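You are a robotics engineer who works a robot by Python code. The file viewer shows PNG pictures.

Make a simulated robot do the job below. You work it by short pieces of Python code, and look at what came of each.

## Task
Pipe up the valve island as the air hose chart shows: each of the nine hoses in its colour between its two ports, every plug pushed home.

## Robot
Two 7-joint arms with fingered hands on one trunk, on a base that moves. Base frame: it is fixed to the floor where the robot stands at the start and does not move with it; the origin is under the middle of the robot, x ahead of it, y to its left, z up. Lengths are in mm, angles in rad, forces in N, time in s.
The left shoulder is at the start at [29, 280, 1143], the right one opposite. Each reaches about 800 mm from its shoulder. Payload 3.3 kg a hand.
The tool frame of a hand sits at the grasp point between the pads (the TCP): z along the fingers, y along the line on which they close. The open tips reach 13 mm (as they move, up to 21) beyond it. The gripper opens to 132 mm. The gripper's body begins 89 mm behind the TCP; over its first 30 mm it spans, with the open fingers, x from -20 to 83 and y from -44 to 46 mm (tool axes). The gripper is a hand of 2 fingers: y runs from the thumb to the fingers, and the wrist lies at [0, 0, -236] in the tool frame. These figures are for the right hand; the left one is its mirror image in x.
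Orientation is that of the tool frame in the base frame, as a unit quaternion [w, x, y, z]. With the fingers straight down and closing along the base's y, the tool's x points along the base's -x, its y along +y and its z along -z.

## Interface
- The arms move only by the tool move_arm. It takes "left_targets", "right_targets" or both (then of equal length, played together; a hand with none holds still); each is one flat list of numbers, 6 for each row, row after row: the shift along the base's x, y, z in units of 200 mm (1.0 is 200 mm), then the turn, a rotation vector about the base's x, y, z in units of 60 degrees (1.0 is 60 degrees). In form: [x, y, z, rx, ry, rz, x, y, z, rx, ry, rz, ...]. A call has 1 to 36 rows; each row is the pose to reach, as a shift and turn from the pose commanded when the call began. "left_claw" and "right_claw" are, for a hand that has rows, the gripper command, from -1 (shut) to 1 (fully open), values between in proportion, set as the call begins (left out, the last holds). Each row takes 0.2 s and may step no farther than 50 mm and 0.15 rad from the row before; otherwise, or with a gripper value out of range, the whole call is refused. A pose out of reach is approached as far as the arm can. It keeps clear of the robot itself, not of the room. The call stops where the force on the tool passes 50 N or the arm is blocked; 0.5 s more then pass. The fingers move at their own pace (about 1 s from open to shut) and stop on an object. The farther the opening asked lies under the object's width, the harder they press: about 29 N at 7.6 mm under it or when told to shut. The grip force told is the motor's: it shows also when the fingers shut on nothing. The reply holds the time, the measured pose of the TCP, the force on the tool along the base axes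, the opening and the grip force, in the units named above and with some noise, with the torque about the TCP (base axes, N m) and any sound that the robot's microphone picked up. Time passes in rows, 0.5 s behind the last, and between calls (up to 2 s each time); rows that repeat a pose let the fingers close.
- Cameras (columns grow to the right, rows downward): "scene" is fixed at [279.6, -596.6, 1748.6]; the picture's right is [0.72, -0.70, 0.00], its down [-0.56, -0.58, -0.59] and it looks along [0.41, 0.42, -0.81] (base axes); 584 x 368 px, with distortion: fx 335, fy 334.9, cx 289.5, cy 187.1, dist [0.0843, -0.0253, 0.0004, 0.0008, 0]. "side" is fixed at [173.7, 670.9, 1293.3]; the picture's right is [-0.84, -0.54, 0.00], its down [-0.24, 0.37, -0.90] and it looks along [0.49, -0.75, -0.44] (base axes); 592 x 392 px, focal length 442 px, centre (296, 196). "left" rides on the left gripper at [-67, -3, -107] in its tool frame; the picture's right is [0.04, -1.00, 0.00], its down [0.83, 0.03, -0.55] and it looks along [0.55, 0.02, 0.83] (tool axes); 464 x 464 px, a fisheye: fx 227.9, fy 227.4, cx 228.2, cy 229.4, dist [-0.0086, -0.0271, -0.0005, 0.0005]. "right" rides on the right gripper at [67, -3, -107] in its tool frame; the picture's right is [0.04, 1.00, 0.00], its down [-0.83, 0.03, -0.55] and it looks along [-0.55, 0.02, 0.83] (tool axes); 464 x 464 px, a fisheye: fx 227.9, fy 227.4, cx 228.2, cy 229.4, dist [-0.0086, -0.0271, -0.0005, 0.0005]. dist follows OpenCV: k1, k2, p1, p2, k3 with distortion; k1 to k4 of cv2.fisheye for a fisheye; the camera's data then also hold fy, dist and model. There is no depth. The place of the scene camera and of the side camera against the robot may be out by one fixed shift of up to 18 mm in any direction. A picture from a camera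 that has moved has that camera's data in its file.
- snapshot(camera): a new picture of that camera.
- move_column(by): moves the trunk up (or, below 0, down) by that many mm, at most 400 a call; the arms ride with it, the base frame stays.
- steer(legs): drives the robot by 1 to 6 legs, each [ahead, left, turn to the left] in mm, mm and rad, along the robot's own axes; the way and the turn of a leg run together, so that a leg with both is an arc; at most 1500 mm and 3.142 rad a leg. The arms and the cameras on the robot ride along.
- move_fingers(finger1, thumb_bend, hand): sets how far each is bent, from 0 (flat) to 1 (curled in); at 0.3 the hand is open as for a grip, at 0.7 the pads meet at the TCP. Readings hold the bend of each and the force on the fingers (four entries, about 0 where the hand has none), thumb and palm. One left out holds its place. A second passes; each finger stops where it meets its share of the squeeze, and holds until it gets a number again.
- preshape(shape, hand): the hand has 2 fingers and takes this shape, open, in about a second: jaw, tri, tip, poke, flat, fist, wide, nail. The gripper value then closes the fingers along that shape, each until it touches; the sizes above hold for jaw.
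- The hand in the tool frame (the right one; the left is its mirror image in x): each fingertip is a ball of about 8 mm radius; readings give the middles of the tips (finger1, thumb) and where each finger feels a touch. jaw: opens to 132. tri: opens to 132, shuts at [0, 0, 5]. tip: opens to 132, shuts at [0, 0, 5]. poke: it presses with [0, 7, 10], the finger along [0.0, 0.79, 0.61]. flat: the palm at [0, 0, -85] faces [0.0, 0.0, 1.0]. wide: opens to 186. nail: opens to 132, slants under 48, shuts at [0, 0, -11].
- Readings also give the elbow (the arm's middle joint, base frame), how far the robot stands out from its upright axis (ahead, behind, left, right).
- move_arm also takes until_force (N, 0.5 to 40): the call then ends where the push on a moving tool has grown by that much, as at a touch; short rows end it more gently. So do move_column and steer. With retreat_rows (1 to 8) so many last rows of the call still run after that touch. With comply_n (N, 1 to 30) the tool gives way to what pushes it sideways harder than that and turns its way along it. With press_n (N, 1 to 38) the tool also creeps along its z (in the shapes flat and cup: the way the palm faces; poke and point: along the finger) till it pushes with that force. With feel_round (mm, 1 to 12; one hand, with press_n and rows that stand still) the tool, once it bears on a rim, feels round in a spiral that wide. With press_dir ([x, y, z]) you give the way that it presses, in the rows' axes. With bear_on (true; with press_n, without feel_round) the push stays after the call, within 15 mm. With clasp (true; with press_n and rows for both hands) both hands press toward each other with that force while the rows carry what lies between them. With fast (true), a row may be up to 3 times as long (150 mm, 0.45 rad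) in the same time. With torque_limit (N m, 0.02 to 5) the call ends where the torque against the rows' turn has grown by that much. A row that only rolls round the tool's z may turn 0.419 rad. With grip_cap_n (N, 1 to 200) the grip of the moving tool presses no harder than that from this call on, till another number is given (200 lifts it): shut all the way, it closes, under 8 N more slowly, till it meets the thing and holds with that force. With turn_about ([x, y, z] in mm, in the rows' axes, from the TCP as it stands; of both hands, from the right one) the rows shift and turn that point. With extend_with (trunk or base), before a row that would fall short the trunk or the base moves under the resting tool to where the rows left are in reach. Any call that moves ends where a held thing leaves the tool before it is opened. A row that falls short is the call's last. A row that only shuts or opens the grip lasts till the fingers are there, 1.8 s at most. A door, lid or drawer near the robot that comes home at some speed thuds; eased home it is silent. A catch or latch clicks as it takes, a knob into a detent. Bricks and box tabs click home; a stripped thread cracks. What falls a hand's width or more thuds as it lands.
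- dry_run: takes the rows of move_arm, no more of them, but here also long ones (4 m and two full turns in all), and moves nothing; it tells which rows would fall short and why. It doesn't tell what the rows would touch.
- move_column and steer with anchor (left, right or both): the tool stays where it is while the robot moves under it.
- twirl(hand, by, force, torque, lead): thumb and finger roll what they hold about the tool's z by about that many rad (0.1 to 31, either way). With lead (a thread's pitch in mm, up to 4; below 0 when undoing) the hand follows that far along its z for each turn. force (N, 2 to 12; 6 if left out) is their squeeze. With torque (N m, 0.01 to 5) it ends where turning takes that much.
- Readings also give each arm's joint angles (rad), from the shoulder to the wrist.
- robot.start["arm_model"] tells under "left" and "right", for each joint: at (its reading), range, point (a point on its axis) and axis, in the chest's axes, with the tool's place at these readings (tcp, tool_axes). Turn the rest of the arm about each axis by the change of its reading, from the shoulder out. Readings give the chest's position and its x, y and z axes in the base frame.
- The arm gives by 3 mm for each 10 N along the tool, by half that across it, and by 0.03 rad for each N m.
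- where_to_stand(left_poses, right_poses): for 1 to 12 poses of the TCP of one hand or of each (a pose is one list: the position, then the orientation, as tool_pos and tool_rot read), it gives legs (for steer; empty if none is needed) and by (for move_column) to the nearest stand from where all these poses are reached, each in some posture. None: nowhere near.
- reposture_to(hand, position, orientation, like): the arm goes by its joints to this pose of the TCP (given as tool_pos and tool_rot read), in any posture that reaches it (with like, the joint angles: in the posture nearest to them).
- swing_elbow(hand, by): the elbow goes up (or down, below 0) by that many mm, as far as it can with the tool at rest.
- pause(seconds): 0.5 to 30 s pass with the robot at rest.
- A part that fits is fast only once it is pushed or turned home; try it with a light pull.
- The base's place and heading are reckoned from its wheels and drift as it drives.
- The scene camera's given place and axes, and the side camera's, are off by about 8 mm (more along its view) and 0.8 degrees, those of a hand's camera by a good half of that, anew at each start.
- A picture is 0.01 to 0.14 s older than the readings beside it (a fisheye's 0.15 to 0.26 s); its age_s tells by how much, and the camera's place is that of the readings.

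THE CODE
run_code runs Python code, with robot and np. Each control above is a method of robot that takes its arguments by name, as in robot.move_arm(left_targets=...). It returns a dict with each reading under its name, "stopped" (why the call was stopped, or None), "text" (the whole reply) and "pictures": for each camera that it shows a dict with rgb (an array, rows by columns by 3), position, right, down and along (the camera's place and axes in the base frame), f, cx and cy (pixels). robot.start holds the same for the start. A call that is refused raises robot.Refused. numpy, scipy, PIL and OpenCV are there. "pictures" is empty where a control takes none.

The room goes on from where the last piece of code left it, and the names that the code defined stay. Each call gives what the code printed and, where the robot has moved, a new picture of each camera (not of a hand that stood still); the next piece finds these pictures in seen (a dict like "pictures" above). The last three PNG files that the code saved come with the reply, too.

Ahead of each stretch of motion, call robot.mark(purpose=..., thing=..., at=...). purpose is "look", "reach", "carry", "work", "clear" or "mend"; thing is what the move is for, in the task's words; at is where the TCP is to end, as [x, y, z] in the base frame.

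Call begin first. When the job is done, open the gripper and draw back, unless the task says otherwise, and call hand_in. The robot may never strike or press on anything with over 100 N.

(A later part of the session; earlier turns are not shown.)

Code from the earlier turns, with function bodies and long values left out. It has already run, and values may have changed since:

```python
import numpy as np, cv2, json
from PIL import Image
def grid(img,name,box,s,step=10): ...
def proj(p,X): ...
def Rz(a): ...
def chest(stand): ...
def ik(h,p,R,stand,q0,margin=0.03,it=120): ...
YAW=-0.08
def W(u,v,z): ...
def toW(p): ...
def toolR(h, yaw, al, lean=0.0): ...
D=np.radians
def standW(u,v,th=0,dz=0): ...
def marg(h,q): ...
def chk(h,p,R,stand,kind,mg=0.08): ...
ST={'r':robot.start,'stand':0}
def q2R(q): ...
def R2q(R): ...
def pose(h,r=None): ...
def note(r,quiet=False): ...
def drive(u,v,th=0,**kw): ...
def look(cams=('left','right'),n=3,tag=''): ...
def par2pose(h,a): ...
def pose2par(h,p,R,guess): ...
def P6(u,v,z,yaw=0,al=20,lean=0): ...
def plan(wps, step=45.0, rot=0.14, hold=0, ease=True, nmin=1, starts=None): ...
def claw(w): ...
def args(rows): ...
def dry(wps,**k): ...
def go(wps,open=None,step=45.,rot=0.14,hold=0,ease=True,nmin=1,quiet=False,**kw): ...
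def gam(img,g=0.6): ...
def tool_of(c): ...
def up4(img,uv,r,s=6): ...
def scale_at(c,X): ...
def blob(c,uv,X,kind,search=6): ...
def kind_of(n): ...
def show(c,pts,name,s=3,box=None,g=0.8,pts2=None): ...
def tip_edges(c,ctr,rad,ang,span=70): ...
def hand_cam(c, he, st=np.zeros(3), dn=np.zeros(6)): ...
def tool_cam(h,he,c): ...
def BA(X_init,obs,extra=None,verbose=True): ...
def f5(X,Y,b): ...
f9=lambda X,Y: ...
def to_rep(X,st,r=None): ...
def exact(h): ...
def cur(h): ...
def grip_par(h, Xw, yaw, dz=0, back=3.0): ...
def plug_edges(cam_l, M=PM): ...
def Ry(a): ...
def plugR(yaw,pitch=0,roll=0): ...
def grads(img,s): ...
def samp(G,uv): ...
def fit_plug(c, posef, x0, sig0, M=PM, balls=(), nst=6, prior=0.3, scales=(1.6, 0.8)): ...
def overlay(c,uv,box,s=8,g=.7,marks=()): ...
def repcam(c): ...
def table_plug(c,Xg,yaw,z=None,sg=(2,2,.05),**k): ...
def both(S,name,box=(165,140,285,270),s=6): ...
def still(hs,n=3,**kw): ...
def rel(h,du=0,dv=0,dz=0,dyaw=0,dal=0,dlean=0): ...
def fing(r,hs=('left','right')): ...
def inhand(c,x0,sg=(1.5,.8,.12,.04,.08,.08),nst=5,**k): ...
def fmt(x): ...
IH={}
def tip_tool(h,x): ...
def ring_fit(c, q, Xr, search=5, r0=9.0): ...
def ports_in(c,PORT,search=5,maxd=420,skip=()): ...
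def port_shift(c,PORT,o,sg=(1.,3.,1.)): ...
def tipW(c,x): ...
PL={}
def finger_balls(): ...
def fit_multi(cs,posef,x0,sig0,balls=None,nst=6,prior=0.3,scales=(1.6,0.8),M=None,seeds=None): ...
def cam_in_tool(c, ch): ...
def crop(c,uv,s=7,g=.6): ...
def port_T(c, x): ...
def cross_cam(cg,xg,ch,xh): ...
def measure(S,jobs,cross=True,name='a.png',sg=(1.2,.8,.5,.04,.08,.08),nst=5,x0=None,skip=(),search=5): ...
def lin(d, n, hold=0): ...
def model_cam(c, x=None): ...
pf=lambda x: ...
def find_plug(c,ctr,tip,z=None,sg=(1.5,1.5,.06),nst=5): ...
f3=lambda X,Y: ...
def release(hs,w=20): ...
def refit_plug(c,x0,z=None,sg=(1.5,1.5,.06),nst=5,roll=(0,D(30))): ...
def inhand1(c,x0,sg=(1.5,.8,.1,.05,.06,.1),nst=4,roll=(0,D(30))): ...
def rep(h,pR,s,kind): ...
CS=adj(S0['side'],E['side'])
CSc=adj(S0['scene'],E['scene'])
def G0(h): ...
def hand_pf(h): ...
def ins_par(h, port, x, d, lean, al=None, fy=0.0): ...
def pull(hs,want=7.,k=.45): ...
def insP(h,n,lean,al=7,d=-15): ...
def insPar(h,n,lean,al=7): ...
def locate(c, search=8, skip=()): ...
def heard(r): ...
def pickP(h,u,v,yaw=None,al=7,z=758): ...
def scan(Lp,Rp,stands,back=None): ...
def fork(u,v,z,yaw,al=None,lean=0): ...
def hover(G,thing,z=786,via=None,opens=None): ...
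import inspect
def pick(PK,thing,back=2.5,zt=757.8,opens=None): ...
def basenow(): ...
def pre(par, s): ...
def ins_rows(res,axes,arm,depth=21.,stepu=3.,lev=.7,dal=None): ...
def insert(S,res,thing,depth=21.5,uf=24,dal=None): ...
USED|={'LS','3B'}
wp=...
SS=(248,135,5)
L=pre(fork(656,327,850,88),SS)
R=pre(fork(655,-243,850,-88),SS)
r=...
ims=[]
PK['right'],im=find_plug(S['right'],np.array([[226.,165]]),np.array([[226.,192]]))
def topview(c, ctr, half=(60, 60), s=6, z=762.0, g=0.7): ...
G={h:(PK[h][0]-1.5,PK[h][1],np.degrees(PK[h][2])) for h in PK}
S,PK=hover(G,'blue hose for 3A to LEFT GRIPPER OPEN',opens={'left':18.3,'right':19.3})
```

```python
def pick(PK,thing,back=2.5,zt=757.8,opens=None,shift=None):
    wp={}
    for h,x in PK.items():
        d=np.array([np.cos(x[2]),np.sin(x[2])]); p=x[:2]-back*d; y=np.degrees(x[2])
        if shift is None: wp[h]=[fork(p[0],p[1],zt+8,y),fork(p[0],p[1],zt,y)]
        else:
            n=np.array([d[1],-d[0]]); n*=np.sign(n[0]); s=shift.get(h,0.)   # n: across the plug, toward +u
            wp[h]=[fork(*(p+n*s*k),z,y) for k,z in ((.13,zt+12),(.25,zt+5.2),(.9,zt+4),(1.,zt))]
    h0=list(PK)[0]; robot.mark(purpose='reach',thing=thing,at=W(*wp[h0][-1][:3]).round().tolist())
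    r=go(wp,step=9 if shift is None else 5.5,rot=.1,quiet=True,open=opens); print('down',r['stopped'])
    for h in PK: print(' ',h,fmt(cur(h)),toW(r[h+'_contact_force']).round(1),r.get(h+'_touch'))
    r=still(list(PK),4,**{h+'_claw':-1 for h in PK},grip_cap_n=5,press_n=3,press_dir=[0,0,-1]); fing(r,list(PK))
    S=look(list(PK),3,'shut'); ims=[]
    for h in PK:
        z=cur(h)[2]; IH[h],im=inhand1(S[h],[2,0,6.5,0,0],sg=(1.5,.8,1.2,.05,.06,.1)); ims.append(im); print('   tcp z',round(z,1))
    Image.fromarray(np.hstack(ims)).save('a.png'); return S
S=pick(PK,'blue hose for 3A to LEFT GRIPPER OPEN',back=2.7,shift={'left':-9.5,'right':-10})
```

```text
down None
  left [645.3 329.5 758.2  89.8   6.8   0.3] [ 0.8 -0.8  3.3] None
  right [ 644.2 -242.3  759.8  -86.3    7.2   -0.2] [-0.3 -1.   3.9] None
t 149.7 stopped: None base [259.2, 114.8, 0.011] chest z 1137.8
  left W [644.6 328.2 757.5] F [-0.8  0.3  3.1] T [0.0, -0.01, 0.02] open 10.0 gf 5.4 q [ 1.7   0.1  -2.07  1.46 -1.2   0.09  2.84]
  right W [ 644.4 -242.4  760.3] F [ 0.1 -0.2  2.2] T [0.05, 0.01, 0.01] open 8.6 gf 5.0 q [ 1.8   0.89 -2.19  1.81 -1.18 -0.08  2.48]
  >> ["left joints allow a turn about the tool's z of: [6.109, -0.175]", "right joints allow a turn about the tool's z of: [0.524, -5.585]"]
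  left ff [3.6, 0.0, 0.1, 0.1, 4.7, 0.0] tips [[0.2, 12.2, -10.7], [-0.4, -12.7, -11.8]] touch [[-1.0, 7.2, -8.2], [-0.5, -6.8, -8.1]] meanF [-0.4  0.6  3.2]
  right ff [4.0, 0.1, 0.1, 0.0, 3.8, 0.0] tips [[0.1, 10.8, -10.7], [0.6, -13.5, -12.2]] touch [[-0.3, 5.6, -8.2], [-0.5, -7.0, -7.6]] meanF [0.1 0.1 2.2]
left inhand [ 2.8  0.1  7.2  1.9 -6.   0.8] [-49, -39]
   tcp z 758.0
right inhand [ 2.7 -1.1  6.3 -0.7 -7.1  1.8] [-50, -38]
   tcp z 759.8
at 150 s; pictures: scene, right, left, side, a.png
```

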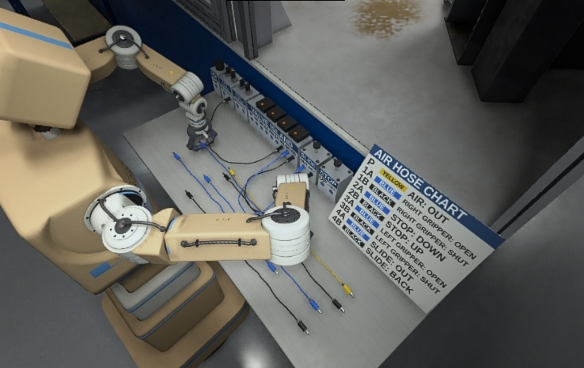

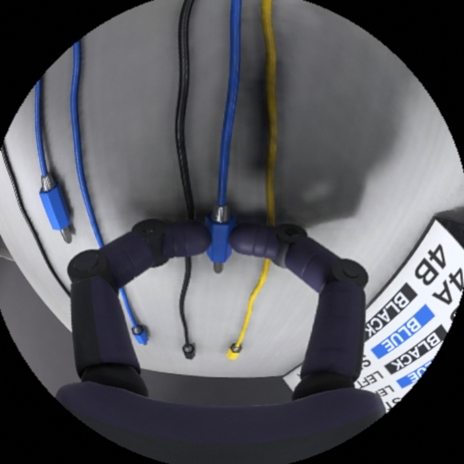

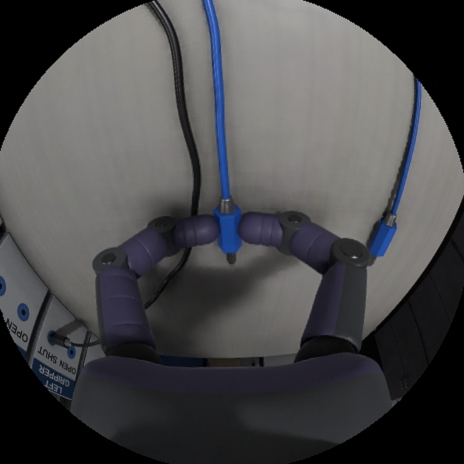

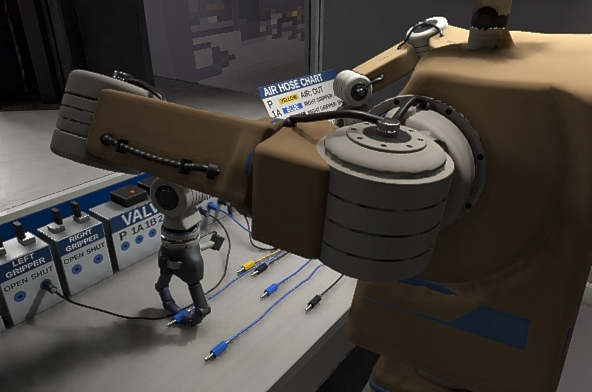

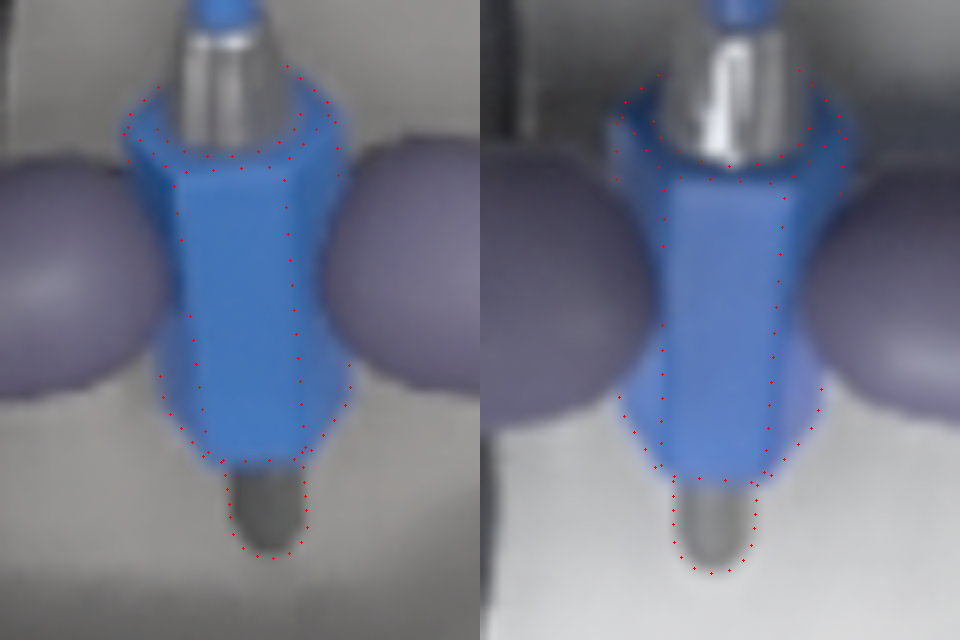

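```python
robot.mark(purpose='carry',thing='blue hose for 3A to LEFT GRIPPER OPEN',at=W(560,322,850).round().tolist())
l=cur('left'); r_=cur('right')
wp={'left':[l+[0,0,8,0,0,0],l+[-2,0,18,0,0,0]],'right':[r_+[0,0,8,0,0,0],r_+[-2,0,18,0,0,0]]}
r=go(wp,step=8,open={'left':0,'right':0},grip_cap_n=25,quiet=True); print(r['stopped'],r['left_grip_width'],r['right_grip_width'])
wp={'left':[P6(625,326,812,86,7),P6(555,324,840,72,7)],'right':[P6(625,-240,812,-85,7),P6(555,-238,840,-78,7)]}
r=dry(wp,step=30)
if 'short' not in r['text']:
    r=go(wp,step=30,hold=3,until_force=None) if False else go(wp,step=30,hold=3); fing(r)
    S=look(['left','right','side','scene'],3,'lift'); ims=[]
    for h in ('left','right'):
        IH[h],im=inhand1(S[h],[IH[h][0],0,5.4,0,-.03],sg=(1.5,.8,.6,.05,.06,.1),roll=(0,)); ims.append(im)
    Image.fromarray(np.hstack(ims)).save('a.png')
    grid(gam(S['scene']['rgb'],.8),'b.png',(160,120,320,280),6)
```

```text
None 5.7 4.9
5 rows: every row is in reach
left fingertips at the last pose, as now bent (base frame): [[588.0, 271.0, 851.0], [567.0, 280.0, 851.0]]
right fingertips at the last pose, as now bent (base frame): [[543.0, -279.0, 851.0], [521.0, -282.0, 852.0]]
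t 153.5 stopped: None base [259.2, 114.8, 0.011] chest z 1135.9
  left W [554.5 321.3 840.3] F [ 0.  -0.3 -0.3] T [0.0, 0.01, 0.01] open 4.7 gf 24.8 q [ 1.95  0.21 -1.94  2.09 -1.28  0.13  3.  ]
  right W [ 554.5 -238.5  841.4] F [-0.4 -0.2  0.7] T [0.02, 0.0, -0.01] open 4.2 gf 24.9 q [ 2.14  1.1  -2.19  2.38 -1.42 -0.    2.67]
  >> ["left joints allow a turn about the tool's z of: [6.109, 0.0]", "right joints allow a turn about the tool's z of: [0.349, -5.585]"]
  left ff [21.6, 0.0, 0.1, 0.0, 21.9, 0.1] tips [[0.3, 10.4, -10.2], [-0.4, -11.8, -10.7]] touch [[1.5, 5.9, -4.8], [2.0, -6.3, -5.5]] meanF [-0.4 -0.1  0.1]
  right ff [22.6, 0.1, 0.0, 0.0, 23.0, 0.0] tips [[-0.6, 9.6, -10.3], [0.4, -12.3, -11.1]] touch [[-1.3, 5.2, -5.2], [-1.2, -6.6, -5.0]] meanF [-0.3 -0.1  0. ]
left inhand [ 1.9  0.2  5.4 -0.1 -2.8  3.5] [-46]
right inhand [ 2.6 -0.8  5.5 -0.4 -1.5  0. ] [-78]
at 154 s; pictures: scene, right, left, side, a.png, b.png
```

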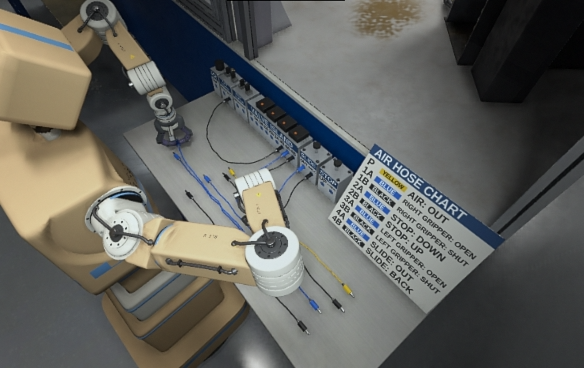

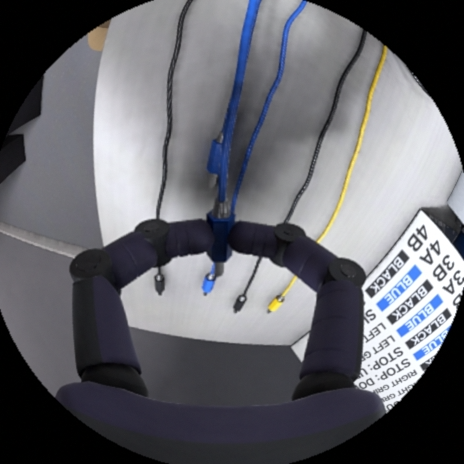

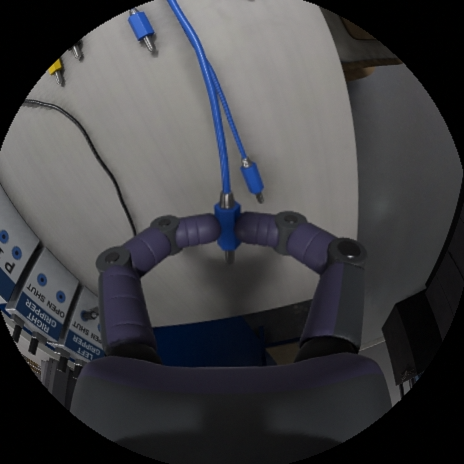

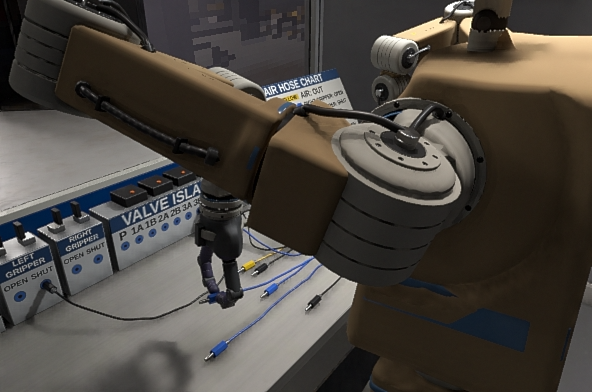

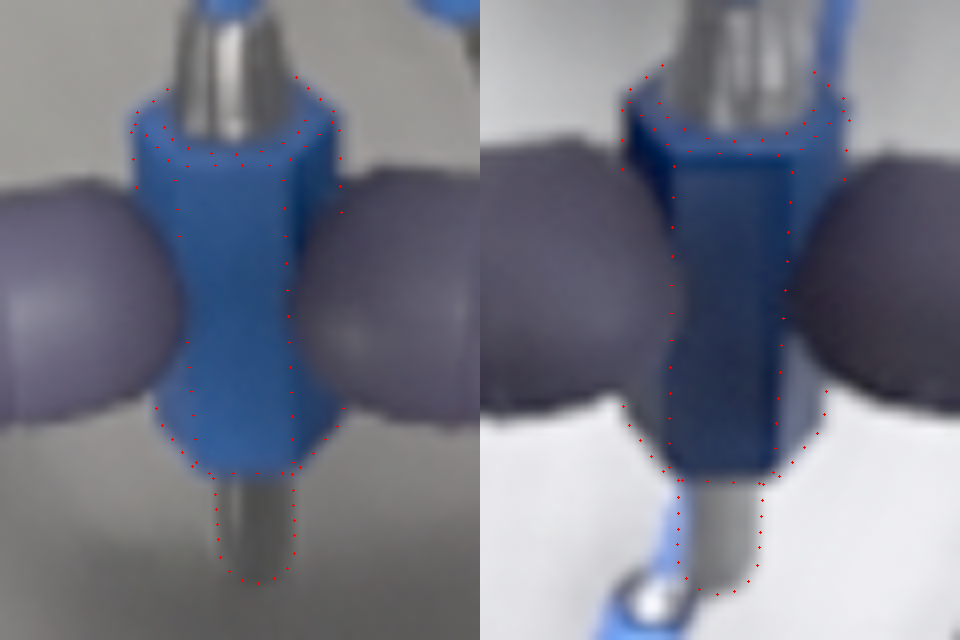

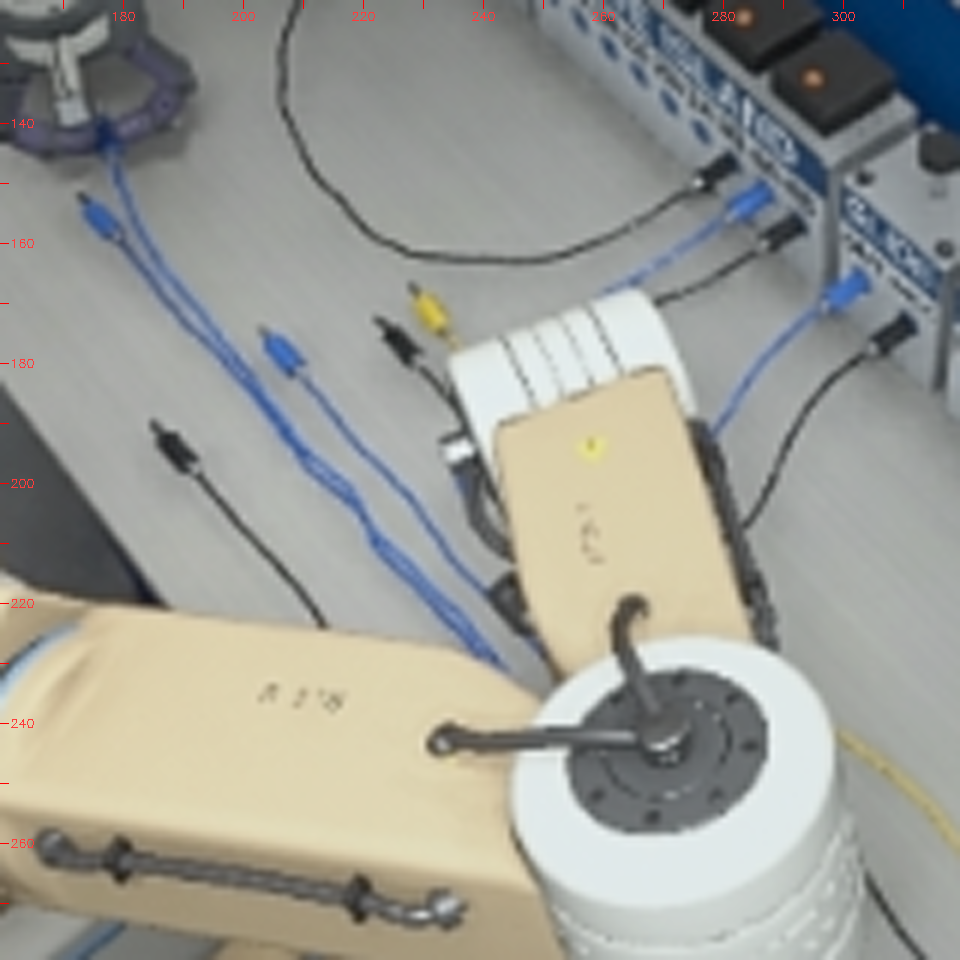

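```python
for s in [(309,215,7),(309,228,7),(306,225,9),(305,235,10),(312,222,5),(310,240,7),(310,250,7)]:
    sd=standW(s[0],s[1],D(s[2])); print(s)
    for ln in (4,9): print('   L LO',ln,rep('left',insP('left','LO',ln,5),sd,'ins'),'| R 3A',9 if ln==4 else 12,rep('right',insP('right','3A',9 if ln==4 else 12,5),sd,'ins'))
print([l for l in ST['r']['text'].split('\n') if l.startswith(('stands','trunk','robot x'))])
print(robot.start['text'][:1500])
```

```text
(309, 215, 7)
   L LO 4  0.0 el0.57 j2 -0.02 j5 -0.89 j7  0.77 | R 3A 9  0.0 el0.50 j2 -0.32 j5 -1.18 j7  1.05
   L LO 9  0.0 el0.57 j2  0.04 j5 -0.86 j7  0.73 | R 3A 12  5.6 el0.56 j2 -0.32 j5 -1.18 j7  1.09
(309, 228, 7)
   L LO 4  0.0 el0.59 j2 -0.04 j5 -0.87 j7  0.80 | R 3A 9  0.0 el0.55 j2 -0.25 j5 -1.24 j7  0.99
   L LO 9  0.0 el0.59 j2  0.02 j5 -0.85 j7  0.77 | R 3A 12  1.7 el0.49 j2 -0.32 j5 -1.23 j7  1.01
(306, 225, 9)
   L LO 4  5.4 el0.41 j2 -0.12 j5 -0.92 j7  0.72 | R 3A 9  0.0 el0.65 j2 -0.17 j5 -1.26 j7  1.02
   L LO 9  3.3 el0.40 j2 -0.08 j5 -0.84 j7  0.74 | R 3A 12  0.0 el0.57 j2 -0.26 j5 -1.22 j7  1.06
(305, 235, 10)
   L LO 4  8.7 el0.41 j2 -0.16 j5 -0.90 j7  0.75 | R 3A 9  0.0 el0.81 j2 -0.08 j5 -1.22 j7  1.09
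   L LO 9  6.4 el0.40 j2 -0.12 j5 -0.82 j7  0.77 | R 3A 12  0.0 el0.72 j2 -0.16 j5 -1.24 j7  1.08
(312, 222, 5)
   L LO 4  0.0 el0.73 j2  0.08 j5 -0.97 j7  0.75 | R 3A 9  2.3 el0.55 j2 -0.32 j5 -1.14 j7  1.08
   L LO 9  0.0 el0.77 j2  0.15 j5 -0.89 j7  0.76 | R 3A 12  8.2 el0.62 j2 -0.32 j5 -1.14 j7  1.12
(310, 240, 7)
   L LO 4  0.0 el0.58 j2 -0.06 j5 -0.90 j7  0.80 | R 3A 9  0.0 el0.59 j2 -0.18 j5 -1.31 j7  0.93
   L LO 9  0.0 el0.60 j2  0.00 j5 -0.88 j7  0.77 | R 3A 12  0.0 el0.55 j2 -0.27 j5 -1.25 j7  0.99
(310, 250, 7)
   L LO 4  0.0 el0.59 j2 -0.08 j5 -0.88 j7  0.84 | R 3A 9  0.0 el0.72 j2 -0.12 j5 -1.26 j7  1.00
   L LO 9  0.0 el0.60 j2 -0.02 j5 -0.88 j7  0.79 | R 3A 12  0.0 el0.60 j2 -0.21 j5 -1.28 j7  0.97
['trunk travel left (down, up): [-418.0, 343.0]', 'robot x, y, heading: [259.2, 114.8, 0.011]', 'stands out: [382.0, 309.0, 380.0, 599.0]']
time: 0.0
left_tool_pos: [390.2, 126.4, 1142.8]
left_tool_rot: [-0.001, 0.0, 1.0, 0.001]
left_contact_force: [-0.5, 0.6, 0.6]
left_torque: [0.01, -0.01, -0.02]
left_grip_width: 132.2
left_gripper_force: 0.1
left_shape: jaw
left_bend: [0.3, 0.3]
left_finger forces: [0.0, 0.0, 0.1, 0.0, 0.0, 0.0]
left_fingertips: [[0.0, 74.0, 5.4], [-0.4, -74.5, 5.4]]
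left_joint angles: [2.667, -0.12, -2.313, 1.173, -1.421, 1.267, -2.192]
left_elbow: [188.8, 222.6, 1384.7]
right_tool_pos: [288.2, -192.4, 1077.8]
right_tool_rot: [-0.001, 0.0, 1.0, 0.0]
right_contact_force: [-0.4, 0.1, 0.2]
right_torque: [-0.04, 0.01, -0.02]
right_grip_width: 131.9
right_gripper_force: 0.0
right_shape: jaw
right_bend: [0.3, 0.3]
right_finger forces: [0.0, 0.0, 0.0, 0.0, 0.0, 0.0]
right_fingertips: [[0.2, 74.0, 4.8], [0.3, -73.8, 4.3]]
right_joint angles: [2.524, 0.483, -1.688, 2.065, -1.459, 0.853, 1.583]
right_elbow: [198.1, -391.9, 1356.4]
trunk travel left (down, up): [-425.0, 336.0]
robot x, y, heading: [1.3, 1.2, 0.003]
stands out: [481.0, 280.0, 337.0, 450.0]
chest position: [11.4, -0.8, 1143.3]
chest axes: [[0.999, 0.0, -0.0452], [0.0, 1.0, 0.0008], [0.0452, -0.0008, 0.999]]
at 154 s; pictures: none, as the robot has not moved
```

```python
for s in [(309,218,7),(308,220,8),(307,222,8.5),(311,218,6)]:
    sd=standW(s[0],s[1],D(s[2])); print(s)
    for al in (7,9): print('   al',al,' L LO',rep('left',insP('left','LO',5,al),sd,'ins'),'| R 3A',rep('right',insP('right','3A',9,al),sd,'ins'))
sd=standW(306.7,211.2,D(6.7)); print('last',rep('left',insP('left','LS',3,4),sd,'ins'),rep('right',insP('right','3B',9,4),sd,'ins'))
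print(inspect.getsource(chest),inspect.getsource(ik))
```

```text
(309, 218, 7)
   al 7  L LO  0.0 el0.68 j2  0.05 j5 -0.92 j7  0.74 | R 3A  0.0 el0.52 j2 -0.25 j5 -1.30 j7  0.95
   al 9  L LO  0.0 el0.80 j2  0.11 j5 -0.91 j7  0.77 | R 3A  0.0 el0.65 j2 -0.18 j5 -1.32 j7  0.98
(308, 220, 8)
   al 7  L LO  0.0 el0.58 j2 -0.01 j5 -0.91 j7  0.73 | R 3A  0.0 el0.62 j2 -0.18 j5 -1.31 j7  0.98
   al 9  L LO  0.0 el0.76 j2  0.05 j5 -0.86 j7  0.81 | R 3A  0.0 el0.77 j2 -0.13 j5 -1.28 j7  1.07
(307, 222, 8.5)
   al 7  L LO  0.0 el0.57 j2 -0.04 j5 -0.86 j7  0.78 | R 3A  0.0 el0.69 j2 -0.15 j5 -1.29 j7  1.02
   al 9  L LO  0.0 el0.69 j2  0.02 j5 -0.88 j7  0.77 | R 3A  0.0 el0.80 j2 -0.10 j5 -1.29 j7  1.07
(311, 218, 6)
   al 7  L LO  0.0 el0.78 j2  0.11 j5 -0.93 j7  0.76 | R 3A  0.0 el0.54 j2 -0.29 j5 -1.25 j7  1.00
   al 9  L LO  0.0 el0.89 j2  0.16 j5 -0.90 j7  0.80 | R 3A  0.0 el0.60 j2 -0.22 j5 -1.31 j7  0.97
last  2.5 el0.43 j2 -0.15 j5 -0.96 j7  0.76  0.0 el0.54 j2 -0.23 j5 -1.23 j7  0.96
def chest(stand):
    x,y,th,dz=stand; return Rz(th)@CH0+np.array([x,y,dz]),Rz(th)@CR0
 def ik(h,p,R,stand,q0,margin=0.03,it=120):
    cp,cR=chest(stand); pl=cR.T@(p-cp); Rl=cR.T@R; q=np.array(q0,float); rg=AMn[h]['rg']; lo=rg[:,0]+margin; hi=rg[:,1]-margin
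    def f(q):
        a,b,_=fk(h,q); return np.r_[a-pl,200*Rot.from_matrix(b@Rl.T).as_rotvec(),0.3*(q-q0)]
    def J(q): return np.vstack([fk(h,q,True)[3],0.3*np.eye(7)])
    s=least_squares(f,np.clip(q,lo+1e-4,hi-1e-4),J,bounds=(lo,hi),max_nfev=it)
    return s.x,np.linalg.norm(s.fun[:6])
at 154 s; pictures: none, as the robot has not moved
```

```python
SS=(308,218,7.8)
L=pre(P6(785,491,950,8,14,0),SS); R=pre(P6(785,133,950,-6,14,2),SS); print(fmt(L),fmt(R))
wp={'left':[P6(615,335,905,50,9),L],'right':[P6(605,-180,905,-52,9),R]}
r=dry(wp)
if 'short' not in r['text']:
    robot.mark(purpose='carry',thing='blue hose for 3A to LEFT GRIPPER OPEN',at=W(785,491,950).round().tolist())
    r=go(wp)
    if r['stopped'] is None: r=drive(SS[0],SS[1],D(SS[2]))
    print(basenow(),fmt(cur('left')),fmt(cur('right')))
```

```text
[738.  386.3 950.    5.4  14.    0. ] [721.9  28.7 950.   -8.6  14.    2. ]
11 rows: every row is in reach
left fingertips at the last pose, as now bent (base frame): [[764.0, 315.0, 959.0], [763.0, 338.0, 960.0]]
right fingertips at the last pose, as now bent (base frame): [[722.0, -18.0, 959.0], [717.0, -40.0, 961.0]]
t 157.0 stopped: None base [259.2, 114.8, 0.011] chest z 1136.7
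  left W [738.1 385.  949.1] F [-0.3  0.1  0.4] T [-0.02, 0.01, 0.0] open 4.8 gf 24.8 q [ 2.24  0.28 -2.22  1.52 -1.04  0.39  1.24]
  right W [722.2  29.3 949.4] F [1.1 0.4 0. ] T [0.03, -0.01, -0.05] open 4.2 gf 24.8 q [ 2.24  0.12 -2.08  1.61 -1.18  0.35  1.67]
  >> ["left joints allow a turn about the tool's z of: [4.363, -1.92]", "right joints allow a turn about the tool's z of: [1.396, -4.887]"]
t 158.8 stopped: None base [323.4, 193.6, 0.054] chest z 1135.9
  left W [783.8 489.7 948.7] F [-0.9  0.  -0.5] T [-0.07, 0.04, 0.03] open 4.8 gf 24.8 q [ 2.24  0.28 -2.22  1.52 -1.04  0.39  1.24]
  right W [784.3 132.6 949.4] F [ 0.4 -0.1 -0.4] T [0.02, -0.02, -0.03] open 4.2 gf 25.0 q [ 2.24  0.12 -2.08  1.61 -1.18  0.35  1.67]
[306.89 218.83   0.13] [784.3 490.1 949.9   8.3  13.9   0.4] [784.1 133.6 949.8  -5.5  14.1   1.8]
at 159 s; pictures: scene, right, left, side
```

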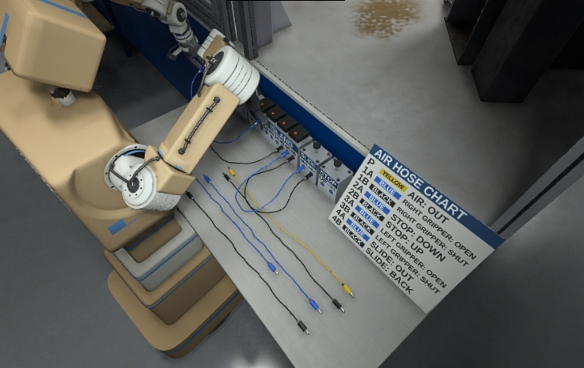

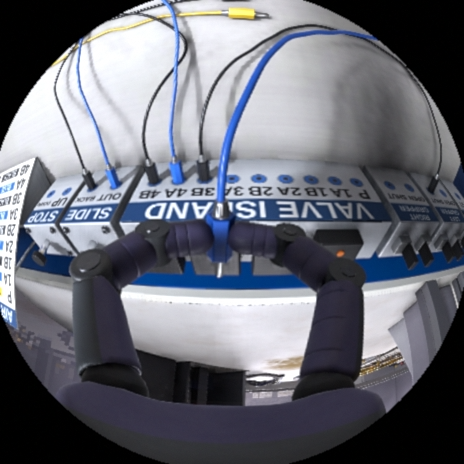

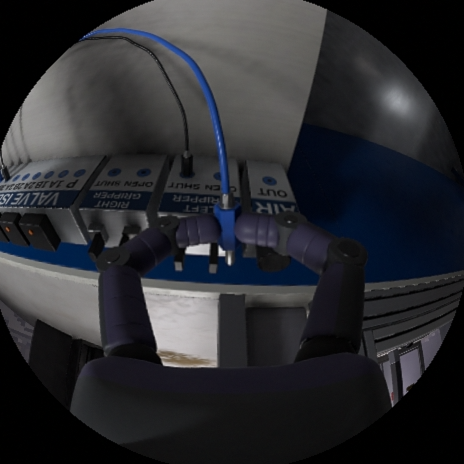

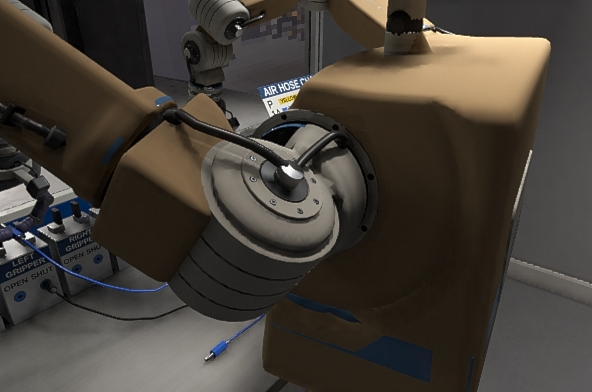

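```python
def lower(jobs,leans,al,thing,d=7,compact=False):
    S=look(list(jobs),4,'high'); PLc={h:locate(S[h],skip=USED) for h in jobs}; wp={}
    for h,n in jobs.items():
        a=ins_par(h,PLc[h][n],IH[h],d,leans[h],al[h]); s=np.sin(D(leans[h])); c=cur(h); print(h,n,PLc[h][n].round(1),fmt(a))
        m=a+[-8,70*s,70,0,D(5),0]; m[3]=.3*c[3]+.7*a[3]
        wp[h]=[m,a+[-3,25*s,25,0,D(2),0],a]
    r=dry(wp,step=35)
    if 'short' in r['text']: return None,None
    robot.mark(purpose='carry',thing=thing,at=W(*wp[list(jobs)[0]][-1][:3]).round().tolist())
    r=go(wp,step=35,hold=3); fing(r,list(jobs))
    S=look(list(jobs),4,'pre')
    return S,measure(S,jobs,cross=False,sg=(1.5,.6,.1,.04,.06,.08),skip=USED)
S,res=lower({'left':'LO','right':'3A'},{'left':5,'right':9},{'left':7.5,'right':7},'blue hose for 3A to LEFT GRIPPER OPEN')
```

```text
left shift [ 0.9 -2.  -0.1  0.  -0.  -0.2] ['AIR', 'RO', 'RS', 'P'] maxres 0.1
right shift [-0.7 -1.3  0.4  0.1 -0.  -0. ] ['RS', 'P', '1A', '1B', '2A', '2B'] maxres 0.1
left LO [852.2 489.1 809.4] [815.1 488.2 801.6   0.1   7.5   5. ]
right 3A [850.9 132.1 809.9] [813.1 131.5 801.4   0.4   6.9   9.1]
6 rows: every row is in reach
left fingertips at the last pose, as now bent (base frame): [[849.0, 412.0, 812.0], [851.0, 435.0, 811.0]]
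right fingertips at the last pose, as now bent (base frame): [[822.0, 77.0, 809.0], [820.0, 56.0, 813.0]]
t 161.3 stopped: None base [323.3, 193.5, 0.054] chest z 1136.1
  left W [814.3 487.3 800.8] F [-0.   0.3 -0.6] T [0.0, 0.0, -0.04] open 4.5 gf 25.1 q [ 1.78  0.21 -2.19  1.05 -0.96  0.39  0.83]
  right W [815.  129.8 799.3] F [0.3 0.7 0.5] T [-0.04, -0.01, 0.02] open 4.2 gf 25.3 q [ 1.82 -0.08 -2.23  1.12 -1.16  0.3   1.32]
  >> ["left joints allow a turn about the tool's z of: [4.014, -2.618]", "right joints allow a turn about the tool's z of: [1.92, -4.538]"]
  left ff [24.5, 0.1, 0.0, 0.0, 23.7, 0.0] tips [[-0.8, 11.1, -11.3], [0.4, -12.1, -10.7]] touch [[0.4, 5.7, -5.7], [0.1, -6.4, -5.7]] meanF [-0.   0.2 -0.1]
  right ff [24.7, 0.1, 0.0, 0.1, 24.7, 0.1] tips [[-0.6, 9.6, -10.3], [0.4, -12.3, -11.1]] touch [[0.1, 5.1, -5.6], [0.0, -7.1, -5.6]] meanF [-0.2  0.2 -0.4]
left shift [ 0.9 -1.3  0.5  0.1 -0.  -0.1] ['LO', 'RS', 'P'] maxres 0.1
right shift [-1.7 -2.   0.8 -0.  -0.   0.1] ['P', '1A', '2B', '3A'] maxres 0.1
left LO inhand [ 1.9  0.3  5.4 -0.2 -0.5  1.3] -53 [(-53, [5.4, -0.2, -0.4]), (-52, [5.4, -0.3, -0.2]), (-52, [5.4, -0.3, -0.4]), (-52, [5.4, -0.2, -0.2])]
   port-tip [6.6 1.  0.1] axis [0.6 6.8]
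right 3A inhand [ 2.8 -0.6  5.5 -0.1 -0.1 -0.9] -65 [(-65, [5.5, -0.0, 0.1]), (-65, [5.6, -0.1, -0.2]), (-65, [5.5, -0.1, -0.1]), (-65, [5.6, -0.1, -0.0])]
   port-tip [ 6.   0.7 -0.5] axis [1.5 6.9]
at 161 s; pictures: scene, right, left, side, a.png
```

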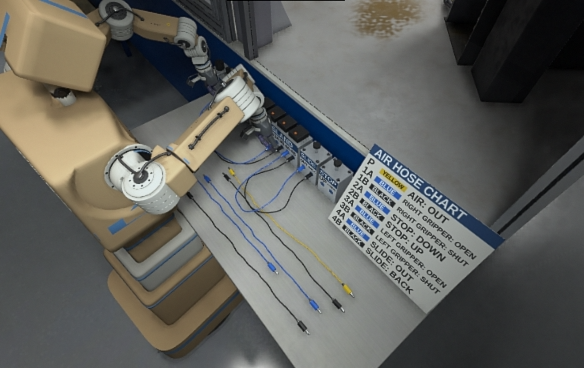

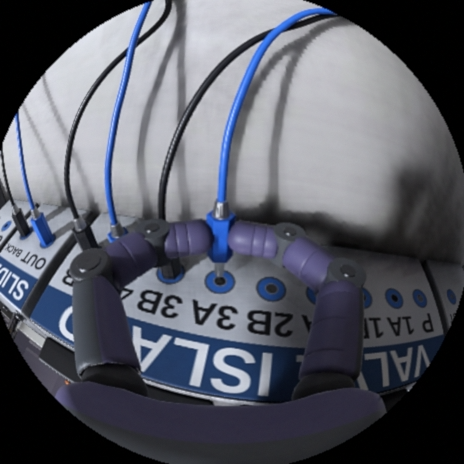

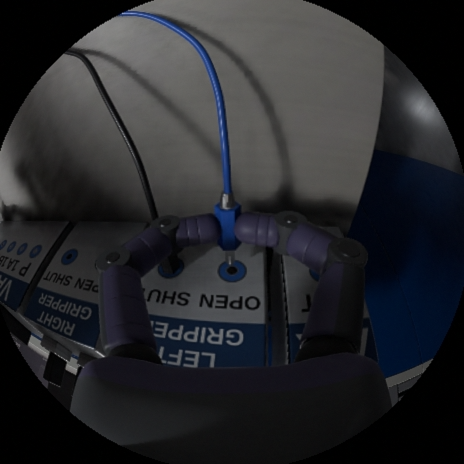

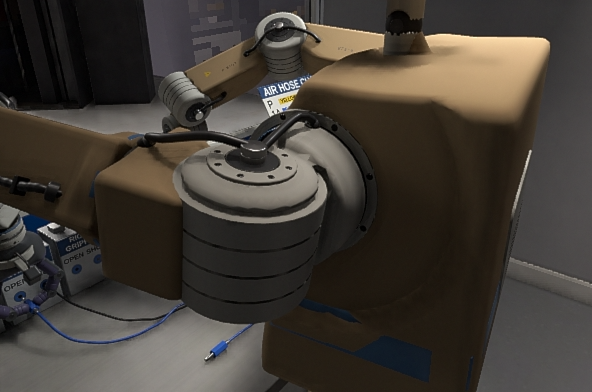

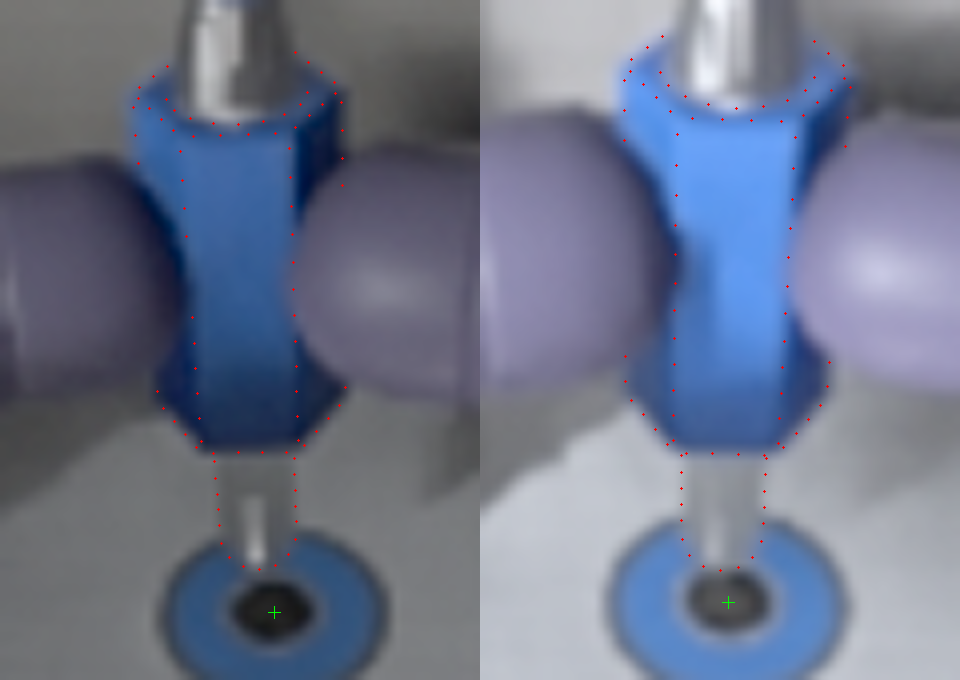

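```python
r=insert(S,res,'blue hose plugs into LEFT GRIPPER OPEN and 3A')
```

```text
t 164.3 stopped: stopped in row 11 (right hand): the force on the tool changed by as much as was asked; the commanded pose now lies on the row's line, as far along as the tool got base [323.5, 193.5, 0.054] chest z 1138.9
  left W [835.9 489.6 803.9] F [-2.8 -1.8  2.7] T [0.02, 0.01, -0.01] open 4.9 gf 25.0 q [ 1.72  0.09 -2.22  0.77 -1.    0.52  0.7 ]
  right W [832.7 132.2 802.8] F [-5.9 -1.7  4.3] T [0.0, 0.02, -0.04] open 4.3 gf 25.1 q [ 1.75 -0.16 -2.25  0.86 -1.21  0.39  1.19]
  >> ["left joints allow a turn about the tool's z of: [4.014, -2.793]", "right joints allow a turn about the tool's z of: [2.094, -4.363]", "stopped in row 11 (right hand): the force on the tool changed by as much as was asked; the commanded pose now lies on the row's line, as far along as the tool got"]
  left ff [27.7, 0.1, 0.0, 0.0, 25.5, 0.0] tips [[-0.8, 11.1, -11.3], [0.4, -12.1, -10.7]] touch [[2.1, 6.5, -4.8], [1.9, -5.5, -6.0]] meanF None
  right ff [27.3, 0.1, 0.0, 0.0, 31.1, 0.0] tips [[-0.6, 9.6, -10.3], [0.4, -12.3, -11.1]] touch [[-1.7, 5.0, -6.2], [-2.1, -6.8, -5.4]] meanF None
at 164 s; pictures: scene, right, left, side
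```

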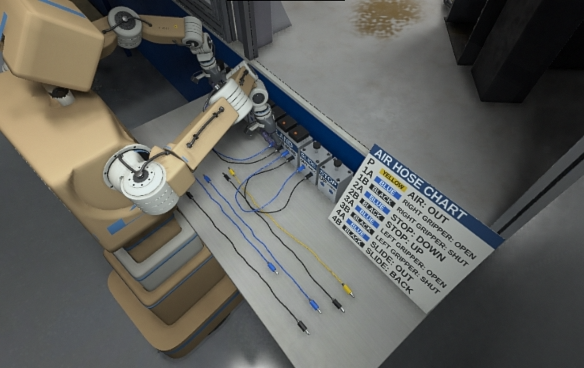

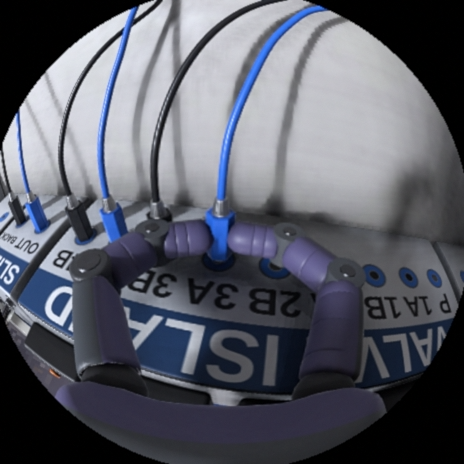

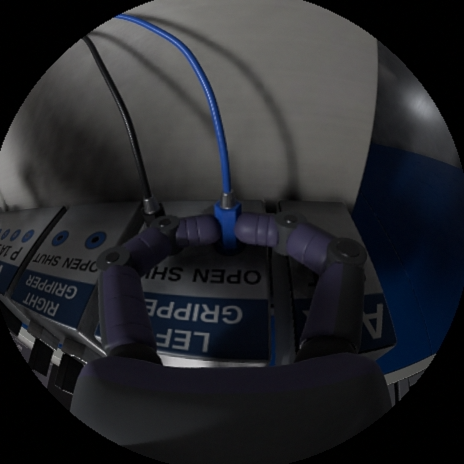

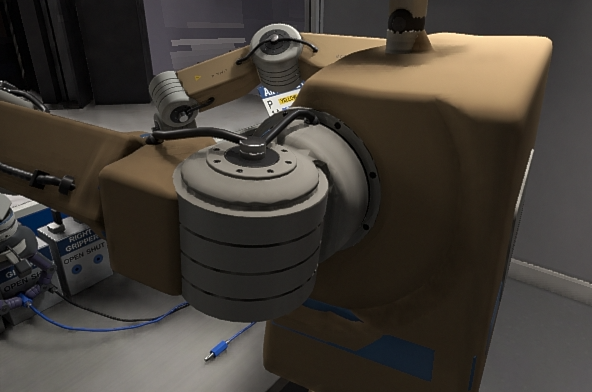

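```python
S2=look(('left','right'),4,'in'); IH0={h:IH[h].copy() for h in IH}
ims=[overlay(S2[h],[],(130,190,290,300),4,.6) for h in ('left','right')]
Image.fromarray(np.hstack(ims)).save('b.png')
for h,n in (('left','LO'),('right','3A')):
    t,ax=tipW(S2[h],IH[h]); print(h,'port-tip',(PL[h][n]-t).round(1),'pose',fmt(cur(h)), 'plug pivot z',toW(tool_of(S2[h])[0]+tool_of(S2[h])[1]@hand_pf(h)(IH[h])[0]).round(1),PL[h][n].round(1))
print(ST['r']['text'])
```

```text
left port-tip [-12.4   0.6  -3.5] pose [834.5 488.7 804.7  -0.7   7.1   4.9] plug pivot z [835.8 489.4 810.2] [852.2 489.8 810. ]
right port-tip [-14.1  -2.1  -2. ] pose [833.  133.3 803.3  -1.2   6.6   9. ] plug pivot z [835.2 133.6 809.1] [849.9 131.3 810.3]
time: 164.3
left_tool_pos: [872.3, 421.2, 803.9]
left_tool_rot: [0.045, 0.996, -0.042, 0.059]
left_contact_force: [-2.9, -1.6, 2.7]
left_torque: [0.02, 0.01, -0.01]
left_grip_width: 4.9
left_gripper_force: 25.0
left_shape: nail
left_bend: [0.73, 0.59]
left_finger forces: [27.7, 0.1, 0.0, 0.0, 25.5, 0.0]
left_fingertips: [[-0.8, 11.1, -11.3], [0.4, -12.1, -10.7]]
left_touch: [[2.1, 6.5, -4.8], [1.9, -5.5, -6.0]]
left_joint angles: [1.723, 0.093, -2.22, 0.771, -0.997, 0.515, 0.702]
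left_elbow: [631.2, 493.5, 1153.6]
right_tool_pos: [840.6, 65.2, 802.8]
right_tool_rot: [0.053, 0.046, 0.994, -0.082]
right_contact_force: [-6.0, -1.2, 4.3]
right_torque: [0.0, 0.02, -0.04]
right_grip_width: 4.3
right_gripper_force: 25.1
right_shape: nail
right_bend: [0.74, 0.58]
right_finger forces: [27.3, 0.1, 0.0, 0.0, 31.1, 0.0]
right_fingertips: [[-0.6, 9.6, -10.3], [0.4, -12.3, -11.1]]
right_touch: [[-1.7, 5.0, -6.2], [-2.1, -6.8, -5.4]]
right_joint angles: [1.754, -0.155, -2.253, 0.859, -1.21, 0.386, 1.194]
right_elbow: [646.9, -5.3, 1162.1]
left joints allow a turn about the tool's z of: [4.014, -2.793]
right joints allow a turn about the tool's z of: [2.094, -4.363]
trunk travel left (down, up): [-418.0, 343.0]
robot x, y, heading: [323.5, 193.5, 0.054]
stands out: [590.0, 306.0, 361.0, 339.0]
chest position: [337.3, 193.8, 1138.9]
chest axes: [[0.9976, 0.0503, -0.047], [-0.0504, 0.9987, -0.0003], [0.0469, 0.0026, 0.9989]]
stopped in row 11 (right hand): the force on the tool changed by as much as was asked; the commanded pose now lies on the row's line, as far along as the tool got
at 164 s; pictures: b.png
```

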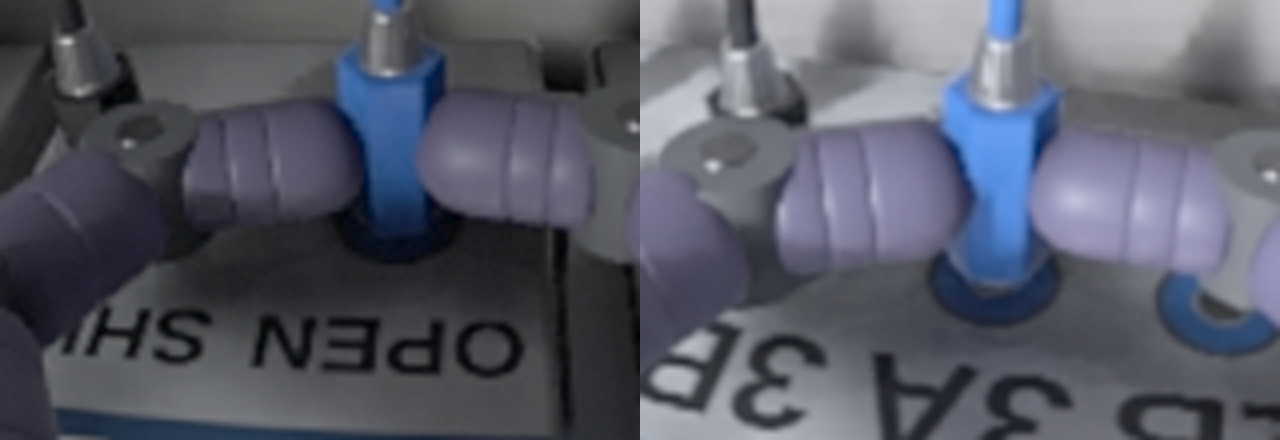

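```python
def push(d,n=4,uf=26,thing='',side=None):
    a={}
    for h,du in d.items():
        s=np.array((side or {}).get(h,(0,0)),float); rows=[np.r_[W(du*(k+1)/n,s[0],s[1])/200,0,0,0] for k in range(n)]; a[h+'_targets']=[float(x) for x in np.ravel(rows)]
    h0=list(d)[0]; robot.mark(purpose='work',thing=thing,at=(exact(h0)[0]+W(3,0,0)).round().tolist())
    r=note(robot.move_arm(**a,until_force=uf)); fing(r,list(d)); return r
r=push({'left':8,'right':9},thing='press the blue plugs home in LEFT GRIPPER OPEN and 3A',side={'left':(-.3,.8),'right':(-.8,1.3)})
S2=look(('left','right'),4,'in')
Image.fromarray(np.hstack([overlay(S2[h],[],(130,190,290,300),4,.6) for h in ('left','right')])).save('b.png')
```

```text
t 165.7 stopped: None base [323.2, 193.5, 0.054] chest z 1137.1
  left W [838.8 488.5 804.4] F [-17.3  -0.5   0.9] T [0.01, -0.04, -0.03] open 4.4 gf 25.0 q [ 1.7   0.04 -2.27  0.68 -0.99  0.59  0.68]
  right W [837.2 131.4 803. ] F [-14.2  -1.1  -0.4] T [0.02, 0.04, 0.02] open 3.6 gf 24.4 q [ 1.74 -0.19 -2.29  0.78 -1.2   0.44  1.15]
  >> ["left joints allow a turn about the tool's z of: [4.014, -2.618]", "right joints allow a turn about the tool's z of: [2.269, -4.363]", 'heard: snap, snap']
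  left ff [27.0, 0.0, 0.0, 0.0, 24.0, 0.0] tips [[-0.8, 11.1, -11.3], [0.4, -12.1, -10.7]] touch [[2.0, 5.2, -4.7], [1.8, -6.0, -5.2]] meanF None
  right ff [26.5, 0.0, 0.1, 0.0, 28.3, 0.1] tips [[-0.6, 9.6, -10.3], [0.4, -12.3, -11.1]] touch [[-1.6, 5.0, -5.0], [-2.0, -6.5, -6.5]] meanF None
at 166 s; pictures: scene, right, side, b.png
```

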